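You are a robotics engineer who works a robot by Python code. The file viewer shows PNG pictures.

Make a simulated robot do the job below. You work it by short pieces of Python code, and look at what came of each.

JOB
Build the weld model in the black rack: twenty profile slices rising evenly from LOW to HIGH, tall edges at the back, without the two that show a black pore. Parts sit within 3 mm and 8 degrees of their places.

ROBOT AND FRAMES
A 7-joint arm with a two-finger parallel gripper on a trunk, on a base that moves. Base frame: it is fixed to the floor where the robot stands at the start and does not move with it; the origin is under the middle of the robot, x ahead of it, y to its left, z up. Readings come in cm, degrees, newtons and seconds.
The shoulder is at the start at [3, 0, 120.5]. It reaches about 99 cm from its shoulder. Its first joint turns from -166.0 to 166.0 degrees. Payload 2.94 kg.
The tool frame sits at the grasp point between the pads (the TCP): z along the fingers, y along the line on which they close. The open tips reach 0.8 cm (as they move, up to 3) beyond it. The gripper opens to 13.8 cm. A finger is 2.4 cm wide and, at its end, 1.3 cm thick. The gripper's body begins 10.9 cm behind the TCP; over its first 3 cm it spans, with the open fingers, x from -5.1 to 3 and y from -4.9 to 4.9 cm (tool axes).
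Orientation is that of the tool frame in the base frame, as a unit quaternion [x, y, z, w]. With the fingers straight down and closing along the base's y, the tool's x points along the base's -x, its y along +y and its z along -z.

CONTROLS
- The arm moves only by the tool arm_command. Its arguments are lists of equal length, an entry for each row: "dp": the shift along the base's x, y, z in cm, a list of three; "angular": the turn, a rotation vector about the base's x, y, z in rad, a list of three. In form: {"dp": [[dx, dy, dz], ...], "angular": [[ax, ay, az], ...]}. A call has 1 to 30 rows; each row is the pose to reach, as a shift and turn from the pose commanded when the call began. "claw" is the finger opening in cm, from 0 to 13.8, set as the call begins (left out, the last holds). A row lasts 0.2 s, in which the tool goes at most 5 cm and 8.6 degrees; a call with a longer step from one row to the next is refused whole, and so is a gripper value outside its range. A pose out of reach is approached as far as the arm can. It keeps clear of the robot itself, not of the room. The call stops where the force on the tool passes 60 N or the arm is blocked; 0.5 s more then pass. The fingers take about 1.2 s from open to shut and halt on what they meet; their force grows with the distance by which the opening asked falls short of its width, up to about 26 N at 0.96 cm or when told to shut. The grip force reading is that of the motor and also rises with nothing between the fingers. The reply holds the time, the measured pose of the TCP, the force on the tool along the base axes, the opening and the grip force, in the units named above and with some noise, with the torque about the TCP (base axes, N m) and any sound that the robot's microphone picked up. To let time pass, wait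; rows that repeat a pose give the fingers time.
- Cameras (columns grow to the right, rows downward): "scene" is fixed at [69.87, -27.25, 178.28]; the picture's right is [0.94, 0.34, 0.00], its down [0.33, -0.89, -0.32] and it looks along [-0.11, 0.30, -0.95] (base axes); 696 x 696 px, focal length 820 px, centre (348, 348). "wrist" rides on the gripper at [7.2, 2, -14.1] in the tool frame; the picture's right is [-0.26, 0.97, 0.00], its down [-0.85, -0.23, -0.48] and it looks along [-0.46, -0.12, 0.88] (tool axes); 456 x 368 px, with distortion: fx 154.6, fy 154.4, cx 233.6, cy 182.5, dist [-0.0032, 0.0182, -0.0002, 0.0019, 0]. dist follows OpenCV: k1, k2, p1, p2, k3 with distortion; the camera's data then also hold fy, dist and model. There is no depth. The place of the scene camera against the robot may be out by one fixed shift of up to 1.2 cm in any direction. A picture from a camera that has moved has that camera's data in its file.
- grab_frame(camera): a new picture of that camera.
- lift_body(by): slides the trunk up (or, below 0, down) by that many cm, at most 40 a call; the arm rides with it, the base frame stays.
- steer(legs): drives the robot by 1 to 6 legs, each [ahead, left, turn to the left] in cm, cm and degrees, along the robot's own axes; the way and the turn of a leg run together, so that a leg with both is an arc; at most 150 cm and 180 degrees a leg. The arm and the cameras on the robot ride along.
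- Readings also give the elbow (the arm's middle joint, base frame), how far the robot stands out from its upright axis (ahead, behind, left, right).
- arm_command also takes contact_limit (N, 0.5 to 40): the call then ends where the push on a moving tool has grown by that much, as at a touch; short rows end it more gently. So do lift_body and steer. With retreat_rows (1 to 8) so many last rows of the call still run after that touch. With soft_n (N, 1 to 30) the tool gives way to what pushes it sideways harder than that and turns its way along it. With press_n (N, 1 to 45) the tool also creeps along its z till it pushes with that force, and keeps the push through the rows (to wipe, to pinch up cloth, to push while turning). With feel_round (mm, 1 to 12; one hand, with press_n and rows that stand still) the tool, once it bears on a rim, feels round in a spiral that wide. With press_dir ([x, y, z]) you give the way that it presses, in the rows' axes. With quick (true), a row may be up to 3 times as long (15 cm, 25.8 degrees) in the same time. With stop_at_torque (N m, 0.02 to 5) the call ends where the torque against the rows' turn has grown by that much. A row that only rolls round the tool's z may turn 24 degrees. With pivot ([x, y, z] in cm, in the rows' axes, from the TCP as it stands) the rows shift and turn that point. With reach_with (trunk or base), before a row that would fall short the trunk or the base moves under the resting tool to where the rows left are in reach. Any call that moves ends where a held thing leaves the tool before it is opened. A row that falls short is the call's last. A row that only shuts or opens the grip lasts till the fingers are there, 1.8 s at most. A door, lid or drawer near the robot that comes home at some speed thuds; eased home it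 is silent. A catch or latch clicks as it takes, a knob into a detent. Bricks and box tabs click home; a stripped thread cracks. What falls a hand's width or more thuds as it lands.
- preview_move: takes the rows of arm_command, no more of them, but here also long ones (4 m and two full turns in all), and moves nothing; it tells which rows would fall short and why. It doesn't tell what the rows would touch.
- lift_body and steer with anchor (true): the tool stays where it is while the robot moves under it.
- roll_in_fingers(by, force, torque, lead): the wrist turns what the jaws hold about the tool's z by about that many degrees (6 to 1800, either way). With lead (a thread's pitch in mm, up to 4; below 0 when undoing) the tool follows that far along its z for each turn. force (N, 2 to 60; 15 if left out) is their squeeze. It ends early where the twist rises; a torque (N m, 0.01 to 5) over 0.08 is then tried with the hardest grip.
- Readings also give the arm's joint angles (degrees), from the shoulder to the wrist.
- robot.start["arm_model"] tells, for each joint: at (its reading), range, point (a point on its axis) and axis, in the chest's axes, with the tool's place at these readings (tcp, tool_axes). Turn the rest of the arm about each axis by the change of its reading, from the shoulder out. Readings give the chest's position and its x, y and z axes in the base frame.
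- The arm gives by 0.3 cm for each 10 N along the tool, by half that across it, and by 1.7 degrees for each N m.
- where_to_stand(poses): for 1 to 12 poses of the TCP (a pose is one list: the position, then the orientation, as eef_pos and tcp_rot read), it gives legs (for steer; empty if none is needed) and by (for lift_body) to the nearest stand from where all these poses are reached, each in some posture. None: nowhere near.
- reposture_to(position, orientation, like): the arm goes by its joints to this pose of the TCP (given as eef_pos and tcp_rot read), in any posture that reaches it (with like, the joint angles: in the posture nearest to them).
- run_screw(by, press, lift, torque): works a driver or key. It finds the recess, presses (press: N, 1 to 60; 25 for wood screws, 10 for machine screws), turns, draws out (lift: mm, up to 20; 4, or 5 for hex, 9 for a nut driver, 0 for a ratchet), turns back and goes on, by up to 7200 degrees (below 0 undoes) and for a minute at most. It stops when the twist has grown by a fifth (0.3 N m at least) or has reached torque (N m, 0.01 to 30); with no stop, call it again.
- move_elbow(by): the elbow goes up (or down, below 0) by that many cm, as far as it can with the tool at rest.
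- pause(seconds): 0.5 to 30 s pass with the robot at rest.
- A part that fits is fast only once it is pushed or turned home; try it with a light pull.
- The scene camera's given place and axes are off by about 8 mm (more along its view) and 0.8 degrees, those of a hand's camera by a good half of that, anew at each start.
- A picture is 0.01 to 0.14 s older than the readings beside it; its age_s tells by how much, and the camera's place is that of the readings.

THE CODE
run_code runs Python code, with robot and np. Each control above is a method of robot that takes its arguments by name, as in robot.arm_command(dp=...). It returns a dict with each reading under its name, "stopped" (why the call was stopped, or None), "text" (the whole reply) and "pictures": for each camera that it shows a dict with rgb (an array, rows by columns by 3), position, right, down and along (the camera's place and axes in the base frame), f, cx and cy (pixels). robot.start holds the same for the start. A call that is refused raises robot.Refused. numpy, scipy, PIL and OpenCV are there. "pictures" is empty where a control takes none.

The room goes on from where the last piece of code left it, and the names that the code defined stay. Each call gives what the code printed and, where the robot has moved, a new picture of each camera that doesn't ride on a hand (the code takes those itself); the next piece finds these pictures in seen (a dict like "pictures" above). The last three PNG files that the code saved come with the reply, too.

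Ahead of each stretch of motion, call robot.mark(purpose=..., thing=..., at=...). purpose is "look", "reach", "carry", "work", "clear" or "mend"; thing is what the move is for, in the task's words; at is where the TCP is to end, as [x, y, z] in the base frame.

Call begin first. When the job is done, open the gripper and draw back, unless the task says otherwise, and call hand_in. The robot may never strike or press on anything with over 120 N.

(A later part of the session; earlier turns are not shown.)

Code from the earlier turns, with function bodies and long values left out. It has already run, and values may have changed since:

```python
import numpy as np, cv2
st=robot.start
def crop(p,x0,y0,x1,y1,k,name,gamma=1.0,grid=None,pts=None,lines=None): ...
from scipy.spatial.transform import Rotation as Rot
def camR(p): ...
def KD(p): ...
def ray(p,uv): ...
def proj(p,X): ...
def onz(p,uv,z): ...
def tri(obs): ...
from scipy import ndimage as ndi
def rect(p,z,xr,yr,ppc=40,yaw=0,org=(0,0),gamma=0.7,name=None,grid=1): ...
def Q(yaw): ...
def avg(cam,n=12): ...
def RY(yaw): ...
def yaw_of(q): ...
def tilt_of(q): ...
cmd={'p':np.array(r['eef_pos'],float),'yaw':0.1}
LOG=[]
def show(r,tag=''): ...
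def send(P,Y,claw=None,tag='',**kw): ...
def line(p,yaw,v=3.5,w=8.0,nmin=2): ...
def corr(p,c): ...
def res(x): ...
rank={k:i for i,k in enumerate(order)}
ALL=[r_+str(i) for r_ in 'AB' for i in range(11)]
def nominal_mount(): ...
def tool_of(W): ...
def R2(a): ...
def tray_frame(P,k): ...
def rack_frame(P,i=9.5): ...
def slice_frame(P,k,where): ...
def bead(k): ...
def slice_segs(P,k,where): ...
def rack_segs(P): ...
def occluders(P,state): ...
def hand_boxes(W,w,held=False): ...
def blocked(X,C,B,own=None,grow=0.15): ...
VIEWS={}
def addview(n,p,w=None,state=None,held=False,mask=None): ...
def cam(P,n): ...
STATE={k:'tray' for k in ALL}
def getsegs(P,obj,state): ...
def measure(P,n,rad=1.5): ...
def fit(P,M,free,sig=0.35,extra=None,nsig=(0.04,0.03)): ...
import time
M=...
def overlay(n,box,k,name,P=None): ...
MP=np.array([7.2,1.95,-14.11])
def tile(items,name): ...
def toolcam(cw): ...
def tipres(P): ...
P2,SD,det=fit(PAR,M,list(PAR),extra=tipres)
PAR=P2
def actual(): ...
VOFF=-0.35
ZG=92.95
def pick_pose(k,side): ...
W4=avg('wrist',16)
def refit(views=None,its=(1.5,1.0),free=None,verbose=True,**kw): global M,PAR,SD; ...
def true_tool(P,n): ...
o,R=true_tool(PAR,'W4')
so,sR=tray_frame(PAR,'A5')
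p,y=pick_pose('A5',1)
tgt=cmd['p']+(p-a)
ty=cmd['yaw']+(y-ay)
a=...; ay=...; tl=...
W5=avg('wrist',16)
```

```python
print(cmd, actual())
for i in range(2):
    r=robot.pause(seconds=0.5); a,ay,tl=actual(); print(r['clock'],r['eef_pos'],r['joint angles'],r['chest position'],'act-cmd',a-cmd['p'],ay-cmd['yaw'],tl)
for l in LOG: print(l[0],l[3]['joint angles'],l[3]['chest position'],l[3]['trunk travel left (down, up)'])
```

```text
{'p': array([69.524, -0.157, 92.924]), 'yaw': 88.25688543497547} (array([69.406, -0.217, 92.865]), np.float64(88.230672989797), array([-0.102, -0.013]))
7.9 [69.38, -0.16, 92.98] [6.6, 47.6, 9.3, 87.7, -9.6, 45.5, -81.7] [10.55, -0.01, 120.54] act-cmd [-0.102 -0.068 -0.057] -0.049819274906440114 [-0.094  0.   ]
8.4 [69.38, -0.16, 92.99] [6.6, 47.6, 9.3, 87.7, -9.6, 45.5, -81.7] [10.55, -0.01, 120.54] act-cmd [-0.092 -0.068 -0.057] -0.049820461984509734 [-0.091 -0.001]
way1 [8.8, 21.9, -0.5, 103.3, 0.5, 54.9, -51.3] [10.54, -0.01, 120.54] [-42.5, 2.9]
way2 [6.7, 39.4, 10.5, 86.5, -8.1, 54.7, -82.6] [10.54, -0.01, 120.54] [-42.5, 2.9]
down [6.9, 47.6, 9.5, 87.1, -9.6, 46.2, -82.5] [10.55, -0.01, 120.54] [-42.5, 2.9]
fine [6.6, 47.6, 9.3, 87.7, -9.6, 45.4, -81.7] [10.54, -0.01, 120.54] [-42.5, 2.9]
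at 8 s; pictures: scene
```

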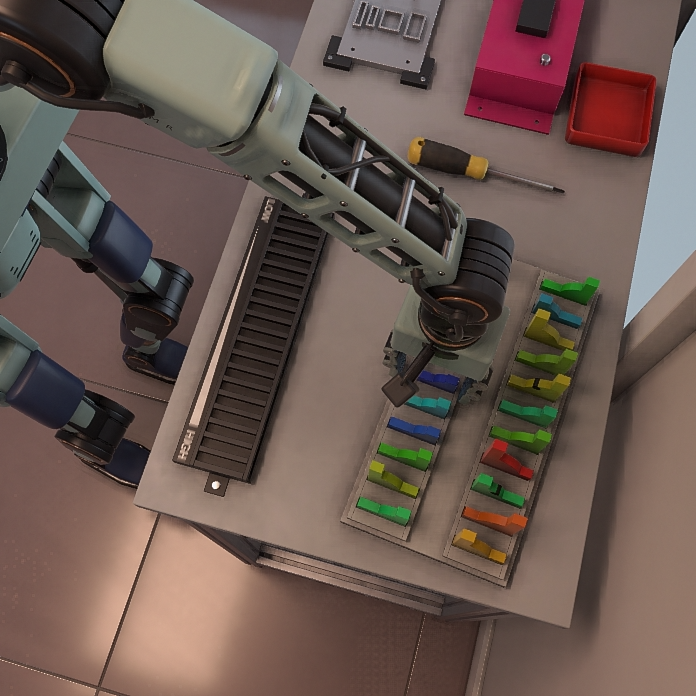

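```python
addview('W5',W5,7.03,STATE)
def solo(n,free=None,rads=(2.5,1.5,1.0),P=None):
    P=dict(P or PAR)
    for rad in rads:
        m={n:measure(P,n,rad)}; P,sd,det=fit(P,m,free or ['n'+n],nsig=(0.3,0.3))
    return P,sd,det
RD={'W0':st,'W2':LOG[0][3],'W3':LOG[1][3],'W4':LOG[2][3],'W5':LOG[3][3]}
CM={'W2':LOG[0],'W3':LOG[1],'W4':LOG[2],'W5':LOG[3]}
for n in ('W2','W3','W4','W5'):
    P,sd,det=solo(n); o,R=true_tool(P,n); q=Rot.from_matrix(R).as_quat(); oc,Rc=tool_of(VIEWS[n]['p']); qc=Rot.from_matrix(Rc).as_quat()
    print(n,'vis',o,round(yaw_of(q),2),tilt_of(q),'med',np.median(abs(det[n][0])).round(3))
    print('   vis-cam',o-oc,round(yaw_of(q)-yaw_of(qc),2),tilt_of(q)-tilt_of(qc),' vis-read',o-RD[n]['eef_pos'],' vis-cmd',o-CM[n][1],round(yaw_of(q)-CM[n][2],2))
```

```text
W2 vis [ 60.018  -7.502 108.07 ] 41.84 [0.025 0.215] med 0.193
   vis-cam [0.009 0.004 0.03 ] -0.0 [ 0.049 -0.004]  vis-read [-0.092 -0.152 -0.   ]  vis-cmd [ 0.018 -0.002  0.07 ] -0.16
W3 vis [ 69.412   0.372 101.59 ] 88.73 [0.179 0.066] med 0.105
   vis-cam [-0.031 -0.027 -0.019] 0.03 [ 0.019 -0.036]  vis-read [ 0.122 -0.068 -0.04 ]  vis-cmd [ 0.012 -0.128  0.09 ] -0.07
W4 vis [69.772 -0.51  93.284] 88.75 [0.061 0.059] med 0.106
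   vis-cam [0.019 0.024 0.007] -0.06 [0.003 0.025]  vis-read [ 0.052 -0.21   0.124]  vis-cmd [ 0.13  -0.176  0.034] 0.23
W5 vis [69.526 -0.252 92.908] 88.29 [0.074 0.04 ] med 0.101
   vis-cam [ 0.12  -0.035  0.043] 0.06 [0.176 0.053]  vis-read [ 0.166 -0.102 -0.072]  vis-cmd [ 0.003 -0.095 -0.016] 0.03
at 8 s; pictures: none, as the robot has not moved
```

```python
W6=avg('wrist',16); addview('W6',W6,7.03,STATE); print(W5['age_s'],W6['age_s'],W4['age_s'])
for n in ('W5','W6'):
    P,sd,det=solo(n); o,R=true_tool(P,n); q=Rot.from_matrix(R).as_quat(); oc,Rc=tool_of(VIEWS[n]['p']); qc=Rot.from_matrix(Rc).as_quat()
    print(n,'vis',o,round(yaw_of(q),2),tilt_of(q),'med',np.median(abs(det[n][0])).round(3),sd)
    print('   vis-cam',o-oc,round(yaw_of(q)-yaw_of(qc),2),tilt_of(q)-tilt_of(qc))
print(np.abs(W6['rgb']-W5['rgb']).mean())
g=lambda W:cv2.cvtColor(W['rgb'],cv2.COLOR_RGB2GRAY)[40:160,120:250].astype(np.float64)
print(cv2.phaseCorrelate(g(W5),g(W6),cv2.createHanningWindow((130,120),cv2.CV_64F)))
# forward kinematics from the joint readings
AM=st['arm_model']
def fk(q):
    R=np.eye(3);t=np.zeros(3)
    for i in range(7):
        ax=np.array(AM['axis'][i]);ax=ax/np.linalg.norm(ax);pt=np.array(AM['point'][i]); Ri=Rot.from_rotvec(ax*np.radians(q[i]-AM['at'][i])).as_matrix()
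        t=t+R@(pt-Ri@pt); R=R@Ri
    return R@np.array(AM['tcp'])+t, R@np.array(AM['tool_axes']).T
for l in LOG:
    o,R=fk(l[3]['joint angles']); C=np.array(l[3]['chest axes']).T; print(l[0],C@o+l[3]['chest position'],l[3]['eef_pos'],l[1])
```

```text
0.042 0.032 0.041
W5 vis [69.526 -0.252 92.908] 88.29 [0.074 0.04 ] med 0.101 {'nW5': array([0.052, 0.036, 0.022, 0.015, 0.015, 0.008])}
   vis-cam [ 0.12  -0.035  0.043] 0.06 [0.176 0.053]
W6 vis [69.549 -0.269 92.912] 88.26 [0.096 0.042] med 0.103 {'nW6': array([0.052, 0.036, 0.022, 0.015, 0.015, 0.008])}
   vis-cam [ 0.117 -0.045  0.046] 0.06 [0.187 0.042]
1.5533657
((0.761180017135942, 0.08792017253551876), 0.9051558149567602)
way1 [ 60.094  -7.352 108.091] [60.11, -7.35, 108.07] [ 60.   -7.5 108. ]
way2 [ 69.4     0.567 101.646] [69.29, 0.44, 101.63] [ 69.4   0.5 101.5]
down [69.679 -0.301 93.288] [69.72, -0.3, 93.16] [69.642 -0.334 93.25 ]
fine [69.525 -0.13  92.988] [69.36, -0.15, 92.98] [69.524 -0.157 92.924]
at 8 s; pictures: none, as the robot has not moved
```

```python
del VIEWS['W5'],PAR['nW5']; M.pop('W5',None)
NS=(0.12,0.07)
refit(views=['W4','W6'],its=(2.0,1.0),nsig=NS)
o,R=true_tool(PAR,'W6'); p,y=pick_pose('A5',1); print(o,p,o-p)
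tgt=cmd['p']+[(p-o)[0]*0.8,(p-o)[1]*0.8,0]
r=send([tgt]*3,[cmd['yaw']+0.2]*3,claw=5.0,tag='close')
W7=avg('wrist',16)
crop(W7,170,130,310,240,10,'w0.png',0.7,10)
```

```text
{'S0': (666, 0.1), 'W0': (228, 0.08), 'W1': (301, 0.12), 'W2': (361, 0.19), 'W3': (455, 0.13), 'W4': (392, 0.1), 'W6': (405, 0.11)}
cs [ 0.513  0.186  0.103 -0.727  1.077 -1.849] [0.1   0.126 0.126 0.207 0.172 0.215]
cw [-0.091 -0.167 -0.467  0.117  0.014  0.135] [0.077 0.096 0.115 0.035 0.068 0.13 ]
tray [75.102 -0.151 -1.473  3.196  5.499 89.8  ] [0.057 0.062 0.134 0.009 0.016 1.   ]
sl [ 5.567  0.97   1.357 90.742] [0.018 0.008 0.011 0.158]
rack [49.32  -0.872  4.53   1.698 89.786] [0.05  0.053 0.139 0.004 0.158]
slot [ 5.707  1.12   3.4   17.1   88.6  ] [0.02  0.009 1.    1.    1.   ]
nW0 [ 0.001  0.023 -0.067  0.007 -0.006  0.015] [0.097 0.082 0.08  0.06  0.06  0.06 ]
nW1 [ 0.019  0.036 -0.001  0.004  0.001 -0.011] [0.092 0.082 0.079 0.057 0.058 0.057]
nW2 [-0.011  0.011  0.021  0.008  0.007  0.   ] [0.086 0.082 0.067 0.051 0.054 0.045]
nW3 [ 0.049  0.013  0.001  0.048 -0.034  0.014] [0.082 0.071 0.059 0.042 0.042 0.037]
tip [1.202 2.664 0.802 0.008] [0.018 0.148 0.13  0.05 ]
nW4 [0.001 0.004 0.091 0.018 0.025 0.017] [0.075 0.069 0.057 0.04  0.039 0.04 ]
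nW6 [-0.051 -0.094 -0.081 -0.068 -0.003 -0.033] [0.074 0.069 0.057 0.04  0.039 0.04 ]
[69.52  -0.258 92.901] [69.601 -0.359 92.95 ] [-0.081  0.101 -0.049]
close t 9.1 pos [69.57, -0.24, 92.9] yaw 88.22 tilt [0. 0.] F [-0.3, 0.6, 0.3] w 5.6 ff 13.0 stop None []
at 9 s; pictures: scene, w0.png
```

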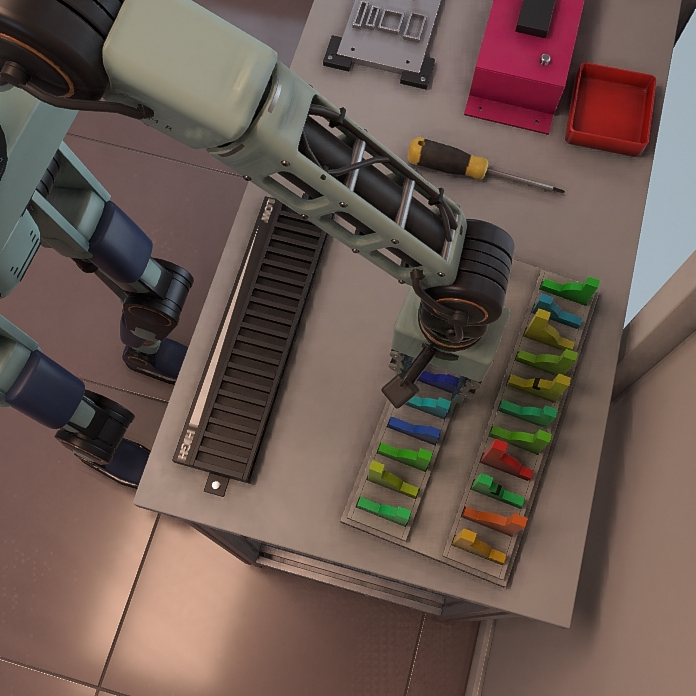

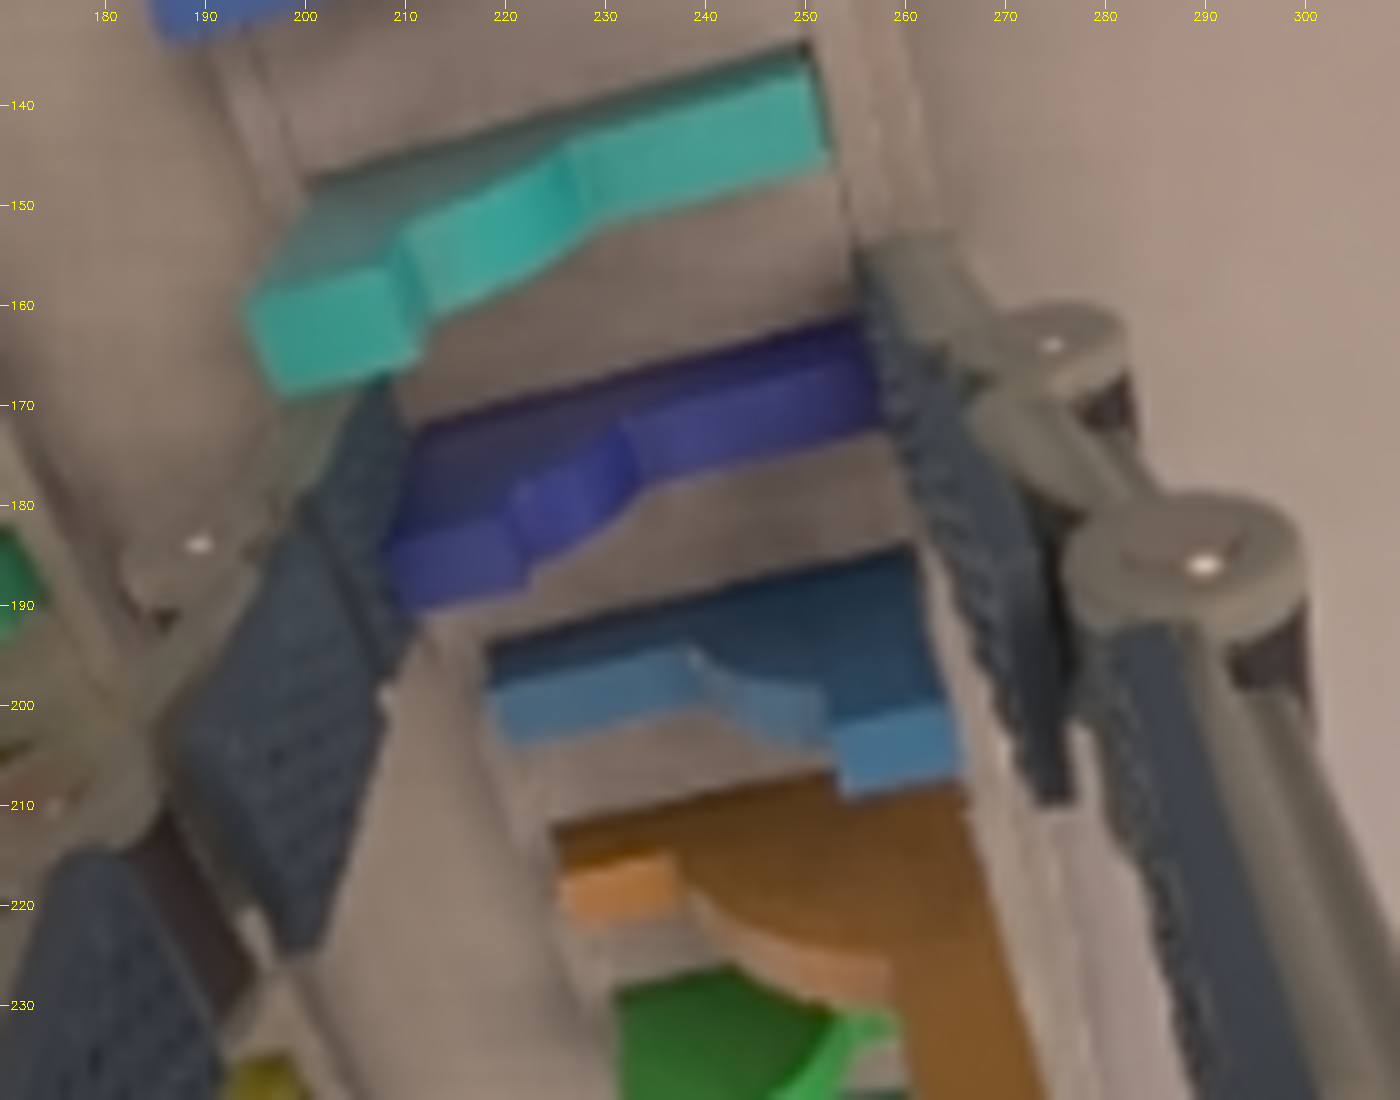

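```python
PAR['dz']=np.array([0.0])
def locate(W,w,state,held=False,rads=(3.0,1.8,1.0),init=None):
    addview('Wt',W,w,state,held); P=dict(PAR)
    if init is not None: P['nWt']=init
    P,sd,det=solo('Wt',rads=rads,P=P); o,R=true_tool(P,'Wt'); c=cam(P,'Wt'); nn=P['nWt'].copy()
    del VIEWS['Wt'],PAR['nWt']
    return dict(o=o,R=R,cam=c,n=nn,med=float(np.median(abs(det['Wt'][0]))),cnt=len(det['Wt'][0]),sd=sd['nWt'],yaw=yaw_of(Rot.from_matrix(R).as_quat()))
def obstacles(state):
    B=[];L,T,pw,zl=5.6,1.0,1.4,PAR['sl'][3];a=L/2;b=T/2
    for k,wh in state.items():
        o,R=slice_frame(PAR,k,wh); bl=bead(k); h=PAR['s'+k][2]
        for lo,hi in [((-a,-b,88),(a,b,zl)),((a-pw,-b,88),(a,b,h)),((a-pw-bl,-b,88),(a-pw+.1,b,min(h,zl+bl+0.3)))]: B.append((o,R,np.array(lo),np.array(hi),k))
    return B
def body_pts(w,held):
    pts=[]
    for s in (1,-1):
        for z,out in ((2.9,1.3),(1.5,1.4),(0,2.2),(-1.5,2.2),(-3,2.6),(-4.5,2.8),(-6,2.8)):
            for x in (-1.2,-0.4,0.4,1.2):
                for y in (w/2,w/2+out/2,w/2+out): pts.append((x*(1 if z>1 else 1.2),s*y,z))
    if held:
        for y in np.linspace(-2.8,2.8,8):
            for x in (-0.5,0.5):
                for z in (4.1,3,2): pts.append((x+held*VOFF,y,z))
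    return np.array(pts)
def clearance(P,Y,w,held,B):
    bp=body_pts(w,held); out=[]
    for p,y in zip(P,Y):
        X=bp@RY(y).as_matrix().T+p; m=9
        for o,R,lo,hi,k in B:
            if np.hypot(*(o-p)[:2])>12: continue
            x=(X-o)@R; m=min(m,np.linalg.norm(np.maximum(np.maximum(lo-x,x-hi),0),axis=1).min())
        out.append(m)
    return np.array(out)
def arc(p0,y0,p1,y1,H,s0,s1,r0,r1,n=160):
    """up - over - down with round corners; s0/s1 straight vertical parts, r0/r1 horizontal corner sizes"""
    D=np.linalg.norm((p1-p0)[:2]); r0=min(r0,D/2); r1=min(r1,D/2); t=np.linspace(0,1,30)[:,None]
    bez=lambda a,b,c:(1-t)**2*np.array(a)+2*t*(1-t)*np.array(b)+t*t*np.array(c)
    za=min(p0[2]+s0,H);zb=min(p1[2]+s1,H)
    q=np.vstack([[0,p0[2]],bez((0,za),(0,H),(r0,H)),bez((D-r1,H),(D,H),(D,zb)),[D,p1[2]]])
    l=np.r_[0,np.cumsum(np.linalg.norm(np.diff(q,axis=0),axis=1)+1e-9)]; u=np.linspace(0,l[-1],n)
    d=np.interp(u,l,q[:,0]); z=np.interp(u,l,q[:,1]); f=d/D
    P=p0+f[:,None]*(p1-p0); P[:,2]=z
    return P,y0+f*(y1-y0)
def timed(P,Y,v=4.2,w=8.45,a0=1.3,a1=0.9,v0=0.9,v1=0.45):
    dl=np.linalg.norm(np.diff(P,axis=0),axis=1); dy=np.abs(np.diff(Y)); l=np.r_[0,np.cumsum(dl)]; m=(l[1:]+l[:-1])/2
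    vm=np.minimum(v,w*dl/np.maximum(dy,1e-9)); vm=np.minimum(vm,np.sqrt(v0**2+2*a0*m)); vm=np.minimum(vm,np.sqrt(v1**2+2*a1*(l[-1]-m)))
    T=np.r_[0,np.cumsum(dl/vm)]; n=int(np.ceil(T[-1])); tt=np.arange(1,n+1)/n*T[-1]
    return np.c_[[np.interp(tt,T,P[:,j]) for j in range(3)]].T,np.interp(tt,T,Y)
def plan(p0,y0,p1,y1,w,held,state,s0,s1,margin=0.9,skip0=None,skip1=None):
    B=obstacles(state); best=None
    for H in np.arange(max(p0[2]+s0,p1[2]+s1)+1.5,106,1.0):
        for r0,r1 in ((9,9),(4,9),(9,4),(4,4),(2,4),(4,2)):
            P,Y=arc(p0,y0,p1,y1,H,s0,s1,r0,r1)
            Ps,Ys=P[::2],Y[::2]; d0=np.linalg.norm((Ps-p0)[:,:2],axis=1); d1=np.linalg.norm((Ps-p1)[:,:2],axis=1)
            c=clearance(Ps,Ys,w,held,B); c0,c1=clearance([p0,p1],[y0,y1],w,held,B)
            need=np.minimum(margin,np.minimum(min(c0,0.15)*0.9+1.5*d0,min(c1,0.15)*0.9+1.5*d1))
            ok=(c>=need-1e-6)|(d0<0.02)|(d1<0.02)
            if ok.all():
                Pr,Yr=timed(P,Y); return Pr,Yr,(round(H,1),r0,r1,len(Pr))
    raise RuntimeError('no path')
def held_transform(loc,k):
    so,sR=tray_frame(PAR,k); return loc['R'].T@(so+[0,0,89.8]-loc['o']),loc['R'].T@sR   # slice point at tray-top level, in tool axes
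def place_pose(k,G,side,dz=0.0):
    o,R=rack_frame(PAR,rank[k]); gp,gR=G
    y=90*side+PAR['rack'][2]; Rs=RY(y).as_matrix()@gR; y+=PAR['rack'][2]-np.degrees(np.arctan2(Rs[1,0],Rs[0,0]))
    return o+[0,0,89.8+dz]-RY(y).as_matrix()@gp,y
k='A5'; del STATE[k]
L7=locate(W7,5.6,STATE,held=True); print(L7['o'],L7['yaw'],L7['med'],L7['cnt'],'vis-cmd',L7['o']-cmd['p'],L7['yaw']-cmd['yaw'])
G=held_transform(L7,k); print(G)
OFF=L7['o']-cmd['p']
pp,py=place_pose(k,G,1,1.8); print(pp,py)
t0=time.time(); Pr,Yr,info=plan(L7['o'],cmd['yaw'],pp,py,5.6,1,STATE,1.8,0.8); print(info,time.time()-t0); print(np.c_[Pr,Yr].round(1))
robot.mark(purpose='carry',thing='profile slice 1 (dark blue) to rack slot 1 at LOW',at=(pp-[0,0,1.8]).tolist())
r=send(Pr-OFF,Yr,tag='carry A5')
W8=avg('wrist',16)
crop(W8,150,90,330,230,8,'w0.png',0.6,10); crop(W8,0,0,456,368,3,'w1.png',0.7,20)
```

```text
[69.549 -0.361 92.938] 88.22047393275624 0.10637742400513889 373 vis-cmd [-0.039 -0.124  0.015] -0.2364115022192408
(array([-0.352, -0.047,  3.139]), array([[-0.005, -1.   , -0.001],
       [-1.   ,  0.005, -0.001],
       [ 0.001,  0.001, -1.   ]]))
[48.024 14.852 94.739] 94.22411323824761
(np.float64(101.0), 9, 9, 12) 1.551302433013916
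[[ 69.5  -0.4  94.4  88.5]
 [ 69.3  -0.2  96.9  88.5]
 [ 67.4   1.1  99.7  89. ]
 [ 64.4   3.3 100.9  89.8]
 [ 61.2   5.5 101.   90.7]
 [ 58.    7.8 101.   91.6]
 [ 54.8  10.1 101.   92.4]
 [ 51.6  12.3 100.5  93.3]
 [ 49.3  14.   99.2  93.9]
 [ 48.2  14.7  97.2  94.2]
 [ 48.   14.9  95.6  94.2]
 [ 48.   14.9  94.7  94.2]]
carry A5 t 12.0 pos [47.84, 15.06, 94.78] yaw 93.97 tilt [0.067 0.408] F [0.0, -0.2, -0.2] w 5.6 ff 12.7 stop None []
at 12 s; pictures: scene, w0.png, w1.png
```

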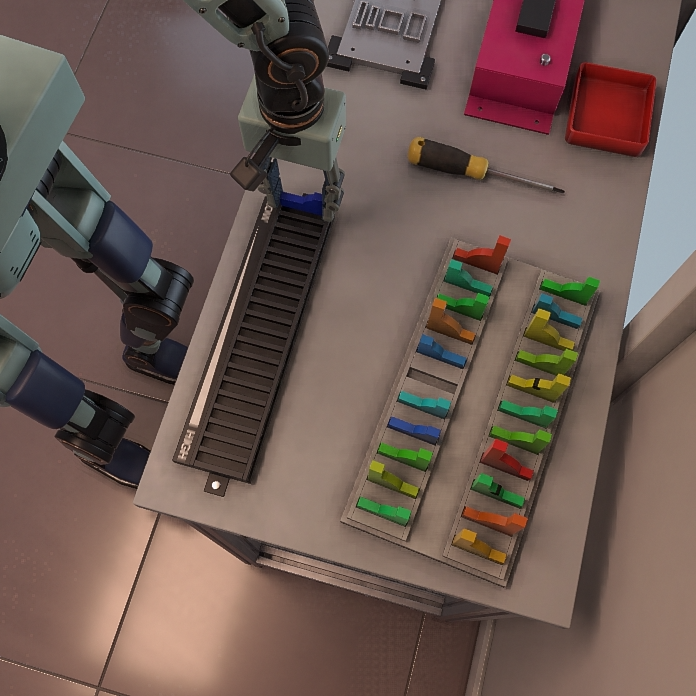

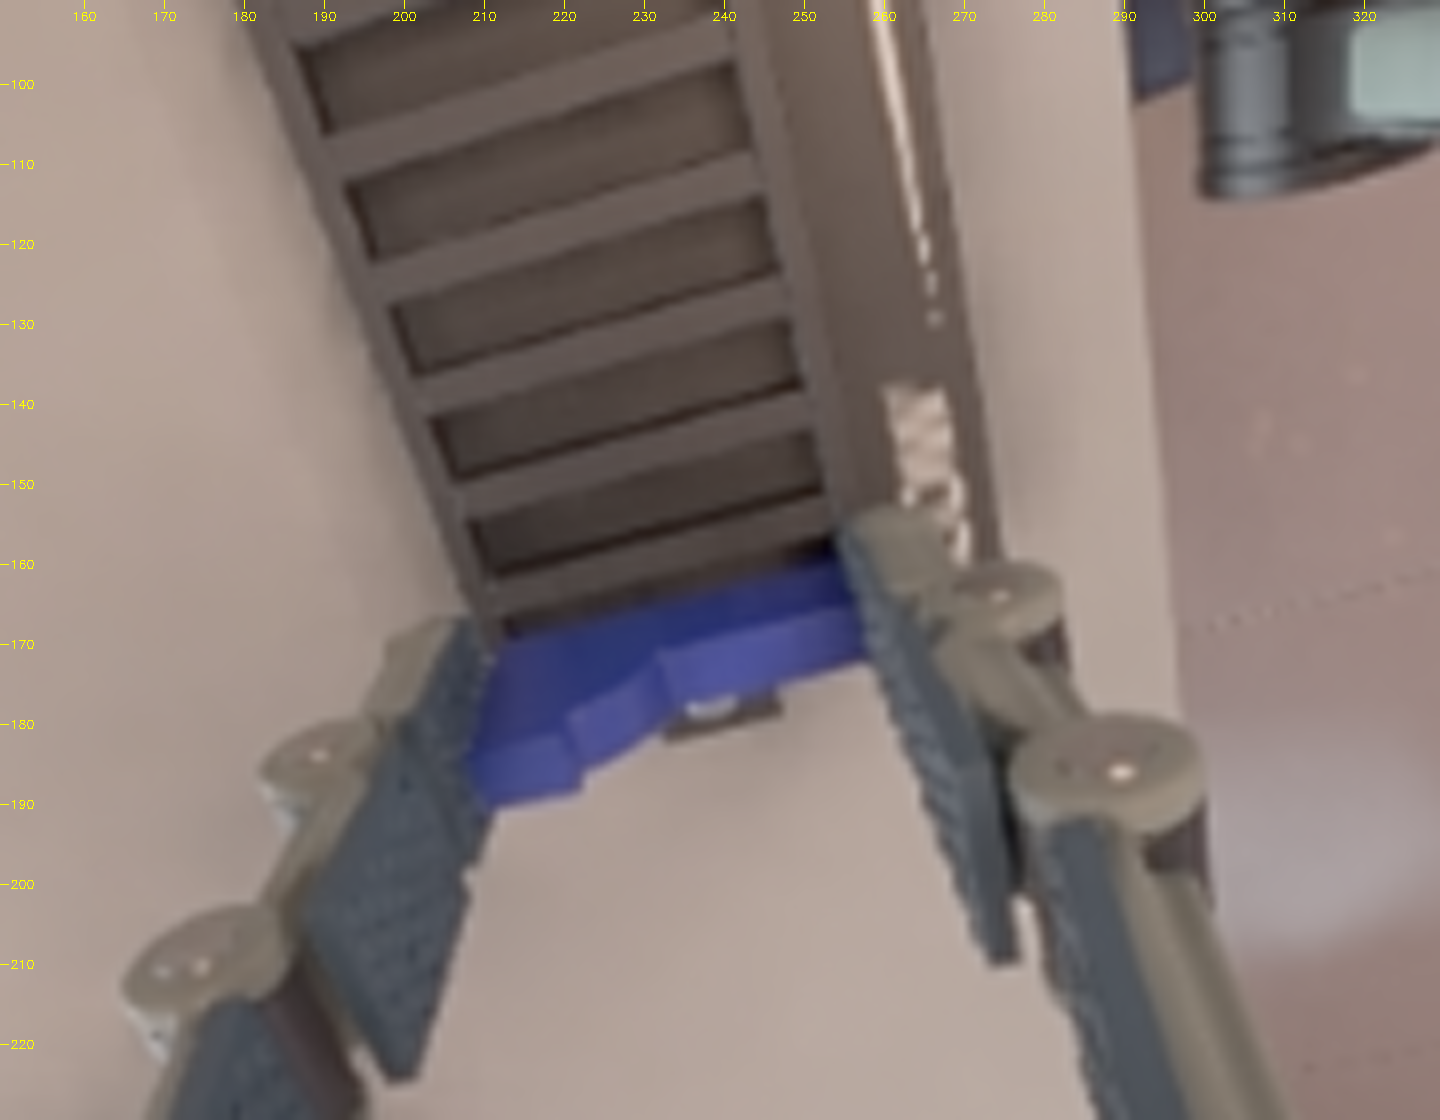

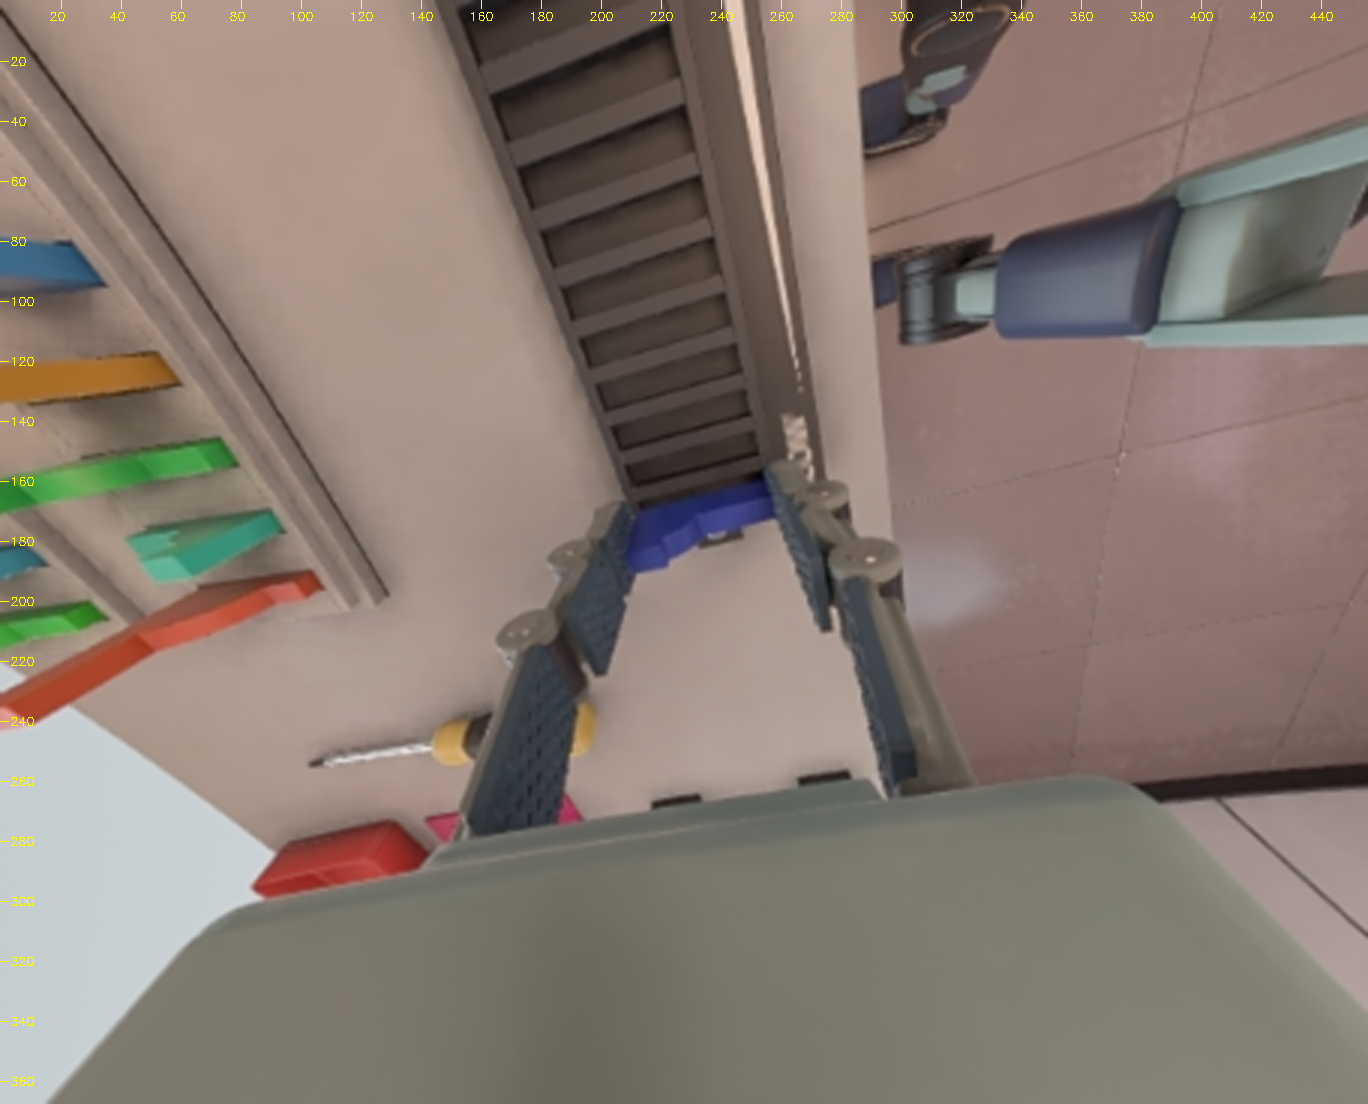

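```python
addview('W8',W8,5.6,STATE,held=True)
P,sd,det=solo('W8',rads=(3.5,2,1.2)); PAR['nW8']=P['nW8']; print(P['nW8'],sd,np.median(abs(det['W8'][0])))
refit(views=['W8'],its=(1.2,1.0),nsig=NS)
overlay('W8',(0,0,320,260),4,'w1.png')
DEP=0.6
def held_segs(k,G,d=(0,0,0,0,0),dep=None):
    dep=DEP if dep is None else dep
    L,T,pw,zl=PAR['sl']; zl=zl-89.8; h=PAR['s'+k][2]-89.8; a=L/2;b=T/2; toe=a-pw-bead(k)-0.25; zb=zl+bead(k)+0.3
    gp,gR=G; n=np.sign((gR.T@(MP-gp))[1])   # side of the slice that faces the camera
    S=[[(-a,n*b,-dep),(a,n*b,-dep)],[(-a,-n*b,zl),(toe,-n*b,zl)],[(-a,n*b,zl),(toe,n*b,zl)],[(a-pw,-n*b,h),(a,-n*b,h)],[(a-pw,n*b,h),(a,n*b,h)],
       [(a,-b,h),(a,b,h)],[(a-pw,-b,h),(a-pw,b,h)],[(-a,-b,zl),(-a,b,zl)],[(a,n*b,zl),(a,n*b,h)],[(-a,n*b,-dep),(-a,n*b,zl)]]
    R=Rot.from_rotvec([np.radians(d[3]),0,np.radians(d[4])]).as_matrix()
    return (np.array(S)@R.T+d[:3])@gR.T+gp
HN=['bottom','lowfar','lownear','postfar','postnear','postend','postin','lowend','vert','lowvert']
def held_meas(W,k,G,rad=2.0,d=(0,0,0,0,0)):
    c=toolcam(PAR['cw']); S=held_segs(k,G,d); im=W['rgb'].astype(np.float32); co=[ndi.spline_filter(im[...,j],3) for j in range(3)]; out=[]
    ss=np.arange(-rad,rad+1e-6,0.05)
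    for j,(A,B) in enumerate(S):
        ln=np.linalg.norm(proj(c,A)-proj(c,B)); e=min(0.4,2.2/ln); 
        for t0,t1 in ([(e,0.35),(0.35,0.65),(0.65,1-e)] if ln>30 else [(e,1-e)]):
            tt=np.linspace(t0,t1,9); uv=proj(c,A+tt[:,None]*(B-A)); dv=uv[-1]-uv[0]; dv/=np.linalg.norm(dv); nr=np.array([-dv[1],dv[0]])
            g=lambda off:np.stack([ndi.map_coordinates(cj,[uv[:,1:2]+nr[1]*(ss+off),uv[:,0:1]+nr[0]*(ss+off)],order=3,prefilter=False) for cj in co],-1).mean(0)
            prof=g(0.5)-g(-0.5); ch=prof-prof.mean(-1,keepdims=True); Gm=np.sqrt((ch**2).sum(-1)+0.3*prof.mean(-1)**2); i=Gm.argmax()
            out.append((j,(t0+t1)/2,uv[4]+nr*ss[i],nr,Gm[i] if 0<i<len(ss)-1 else 0,ss[i]))
    return out
def held_report(W,k,G,rad=2.0):
    c=toolcam(PAR['cw']); S=held_segs(k,G)
    for j,t,uv,nr,g,s_ in held_meas(W,k,G,rad):
        X=S[j,0]+t*(S[j,1]-S[j,0]); J=[(proj(c,X+0.01*G[1][:,a])-proj(c,X))[0]@nr/0.01 for a in range(3)]
        print('%-9s t%.2f off %.2f px  g %.0f  px/cm'%(HN[j],t,s_,g),np.round(J,1))
print('W7');held_report(W7,'A5',G);print('W8');held_report(W8,'A5',G)
c=toolcam(PAR['cw']); S=held_segs('A5',G); crop(W8,190,140,280,205,14,'w0.png',0.6,10,pts=proj(c,S.reshape(-1,3)))
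o,R=true_tool(PAR,'W8'); so,sR=rack_frame(PAR,0); print('tool',o,'vis-cmd',o-cmd['p'],yaw_of(Rot.from_matrix(R).as_quat()),tilt_of(Rot.from_matrix(R).as_quat())); print('slice rel slot',(o+R@G[0]-so)@sR, sR.T@R@G[1])
```

```text
[ 0.071  0.038 -0.013 -0.038 -0.049 -0.144] {'nW8': array([0.182, 0.145, 0.066, 0.05 , 0.059, 0.049])} 0.10443274505611042
{'S0': (666, 0.1), 'W0': (228, 0.08), 'W1': (301, 0.13), 'W2': (361, 0.18), 'W3': (455, 0.14), 'W4': (392, 0.1), 'W6': (405, 0.11), 'W8': (205, 0.1)}
cs [ 0.503  0.196  0.155 -0.739  1.051 -1.941] [0.099 0.115 0.107 0.193 0.17  0.198]
cw [-0.071 -0.207 -0.433  0.129  0.015  0.117] [0.073 0.089 0.099 0.033 0.068 0.13 ]
tray [75.12  -0.147 -1.529  3.2    5.506 89.8  ] [0.056 0.058 0.114 0.007 0.015 1.   ]
sl [ 5.574  0.97   1.358 90.722] [0.016 0.007 0.01  0.155]
rack [49.297 -0.839  4.471  1.7   89.74 ] [0.042 0.046 0.119 0.003 0.153]
slot [ 5.712  1.127  3.4   17.1   88.6  ] [0.018 0.008 1.    1.    1.   ]
nW0 [ 0.027  0.037 -0.058  0.012 -0.015  0.007] [0.095 0.08  0.079 0.059 0.06  0.059]
nW1 [ 0.036  0.043  0.006  0.008 -0.006 -0.016] [0.091 0.082 0.078 0.057 0.058 0.057]
nW2 [-0.021  0.019  0.028  0.019  0.007  0.001] [0.085 0.081 0.065 0.05  0.053 0.043]
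nW3 [ 0.03   0.006  0.006  0.044 -0.026  0.029] [0.08  0.069 0.056 0.041 0.041 0.035]
tip [1.204 2.681 0.808 0.022] [0.018 0.148 0.13  0.049]
nW4 [-0.017 -0.008  0.093  0.013  0.026  0.041] [0.073 0.066 0.054 0.039 0.038 0.036]
nW6 [-0.07  -0.105 -0.079 -0.073 -0.002 -0.008] [0.072 0.066 0.054 0.038 0.037 0.036]
dz [-0.] [1.]
nW8 [ 0.057 -0.01  -0.006 -0.008 -0.027 -0.069] [0.101 0.093 0.073 0.05  0.05  0.046]
W7
bottom    t0.20 off -0.60 px  g 18  px/cm [ 0.  -7.7 -3. ]
bottom    t0.50 off -0.60 px  g 17  px/cm [-0.  -7.6 -3. ]
bottom    t0.80 off -0.60 px  g 15  px/cm [-0.  -7.5 -2.9]
lowfar    t0.50 off 0.00 px  g 15  px/cm [ 0.  -7.7 -3.8]
lownear   t0.50 off -0.05 px  g 8  px/cm [ 0.  -8.1 -3.5]
postfar   t0.50 off 0.10 px  g 19  px/cm [-0.  -8.  -4.4]
postnear  t0.50 off -0.15 px  g 7  px/cm [-0.  -8.5 -4.1]
postend   t0.50 off -0.45 px  g 9  px/cm [ 8.8 -0.   3. ]
postin    t0.50 off -0.45 px  g 4  px/cm [ 9.1 -0.   2.3]
lowend    t0.50 off -0.50 px  g 8  px/cm [ 8.9 -0.  -0.3]
vert      t0.50 off -0.75 px  g 5  px/cm [ 7.4 -5.2  0. ]
lowvert   t0.50 off -0.55 px  g 6  px/cm [ 8.7  0.8 -0. ]
W8
bottom    t0.20 off 0.80 px  g 12  px/cm [ 0.  -7.7 -3. ]
bottom    t0.50 off 0.80 px  g 13  px/cm [-0.  -7.6 -3. ]
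bottom    t0.80 off 0.85 px  g 13  px/cm [-0.  -7.5 -2.9]
lowfar    t0.50 off 0.05 px  g 23  px/cm [ 0.  -7.7 -3.8]
lownear   t0.50 off 0.05 px  g 10  px/cm [ 0.  -8.1 -3.5]
postfar   t0.50 off 0.10 px  g 32  px/cm [-0.  -8.  -4.4]
postnear  t0.50 off -0.15 px  g 6  px/cm [-0.  -8.5 -4.1]
postend   t0.50 off -0.20 px  g 11  px/cm [ 8.8 -0.   3. ]
postin    t0.50 off -0.10 px  g 5  px/cm [ 9.1 -0.   2.3]
lowend    t0.50 off -0.50 px  g 12  px/cm [ 8.9 -0.  -0.3]
vert      t0.50 off -0.75 px  g 7  px/cm [ 7.4 -5.2  0. ]
lowvert   t0.50 off -0.15 px  g 10  px/cm [ 8.7  0.8 -0. ]
tool [48.05  14.956 94.687] vis-cmd [-0.014 -0.02  -0.036] 94.08087396849493 [0.083 0.212]
slice rel slot [ 0.043  0.055 91.55 ] [[ 1.     0.001 -0.001]
 [-0.001  1.    -0.003]
 [ 0.001  0.003  1.   ]]
at 12 s; pictures: w1.png, w0.png
```

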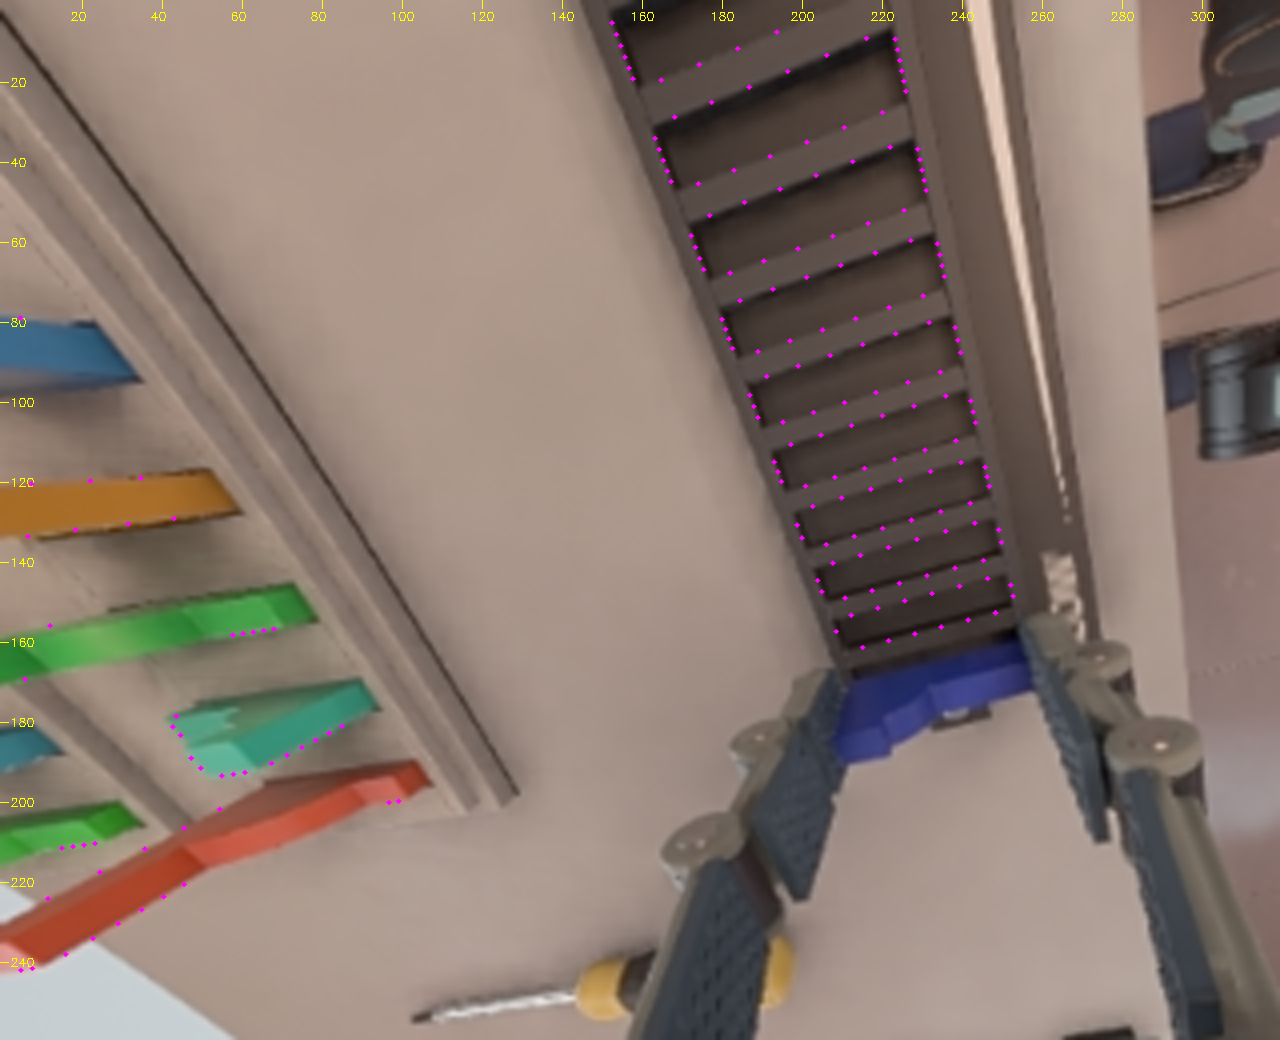

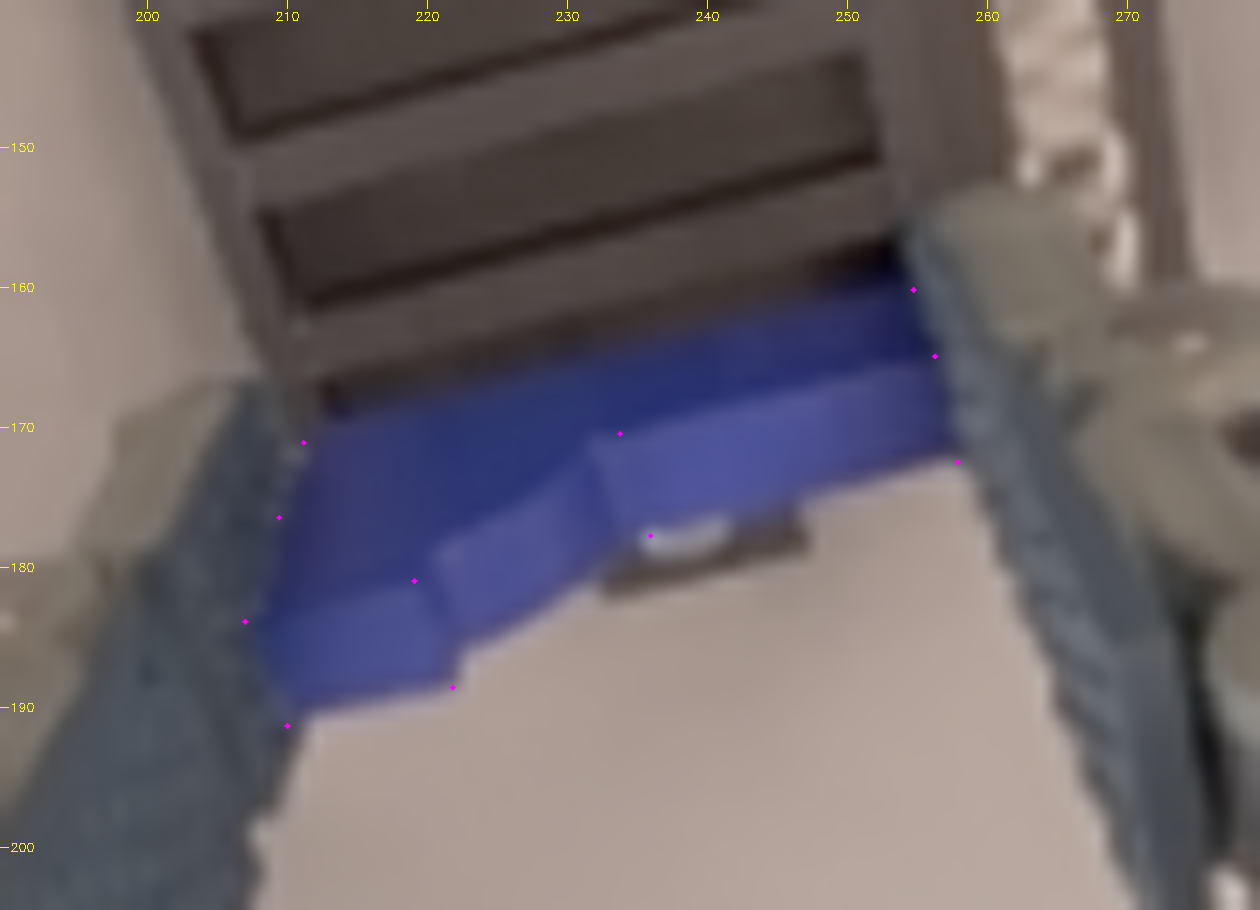

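```python
DEP=0.87
G=(G[0]*[1,0,1],G[1])
e=(o+R@G[0]-so)@sR; print(e)
corrxy=-(sR@np.array([e[0],e[1],0])); dzt=e[2]-89.8
base=cmd['p']+corrxy
zs=np.array([0.35,0.65,0.85,1.05,1.25,1.45,1.62,dzt])
r=send([base-[0,0,z] for z in zs],[cmd['yaw']+0.05]*len(zs),contact_limit=5,tag='insert')
W9=avg('wrist',12); L9=locate(W9,5.6,STATE,held=True,init=PAR['nW8']); print(L9['o'],L9['med'],'rel',(L9['o']+L9['R']@G[0]-so)@sR,'vis-cmd',L9['o']-cmd['p'])
held_report(W9,'A5',G)
crop(W9,170,120,300,215,10,'w0.png',0.6,10)
```

```text
[-0.004  0.055 91.55 ]
insert t 13.8 pos [47.99, 14.94, 92.97] yaw 93.97 tilt [0.067 0.408] F [-1.2, 0.3, -0.1] w 5.6 ff 12.6 stop None []
[48.106 14.878 92.988] 0.10045633602820134 rel [ 0.042 -0.023 89.851] vis-cmd [ 0.033 -0.043  0.015]
bottom    t0.20 off -1.90 px  g 10  px/cm [ 0.  -7.6 -2.9]
bottom    t0.50 off -1.90 px  g 11  px/cm [-0.  -7.5 -2.9]
bottom    t0.80 off -1.85 px  g 10  px/cm [-0.  -7.4 -2.9]
lowfar    t0.50 off -0.20 px  g 19  px/cm [ 0.  -7.7 -3.8]
lownear   t0.50 off 0.10 px  g 14  px/cm [ 0.  -8.1 -3.5]
postfar   t0.50 off 0.05 px  g 28  px/cm [-0.  -8.  -4.4]
postnear  t0.50 off -0.10 px  g 8  px/cm [-0.  -8.5 -4.1]
postend   t0.50 off 0.15 px  g 10  px/cm [ 8.8 -0.   3. ]
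postin    t0.50 off 0.30 px  g 7  px/cm [ 9.1 -0.   2.2]
lowend    t0.50 off -0.05 px  g 11  px/cm [ 8.9 -0.  -0.4]
vert      t0.50 off -0.35 px  g 6  px/cm [ 7.4 -5.2  0. ]
lowvert   t0.50 off 0.15 px  g 12  px/cm [ 8.6  0.8 -0. ]
at 14 s; pictures: scene, w0.png
```

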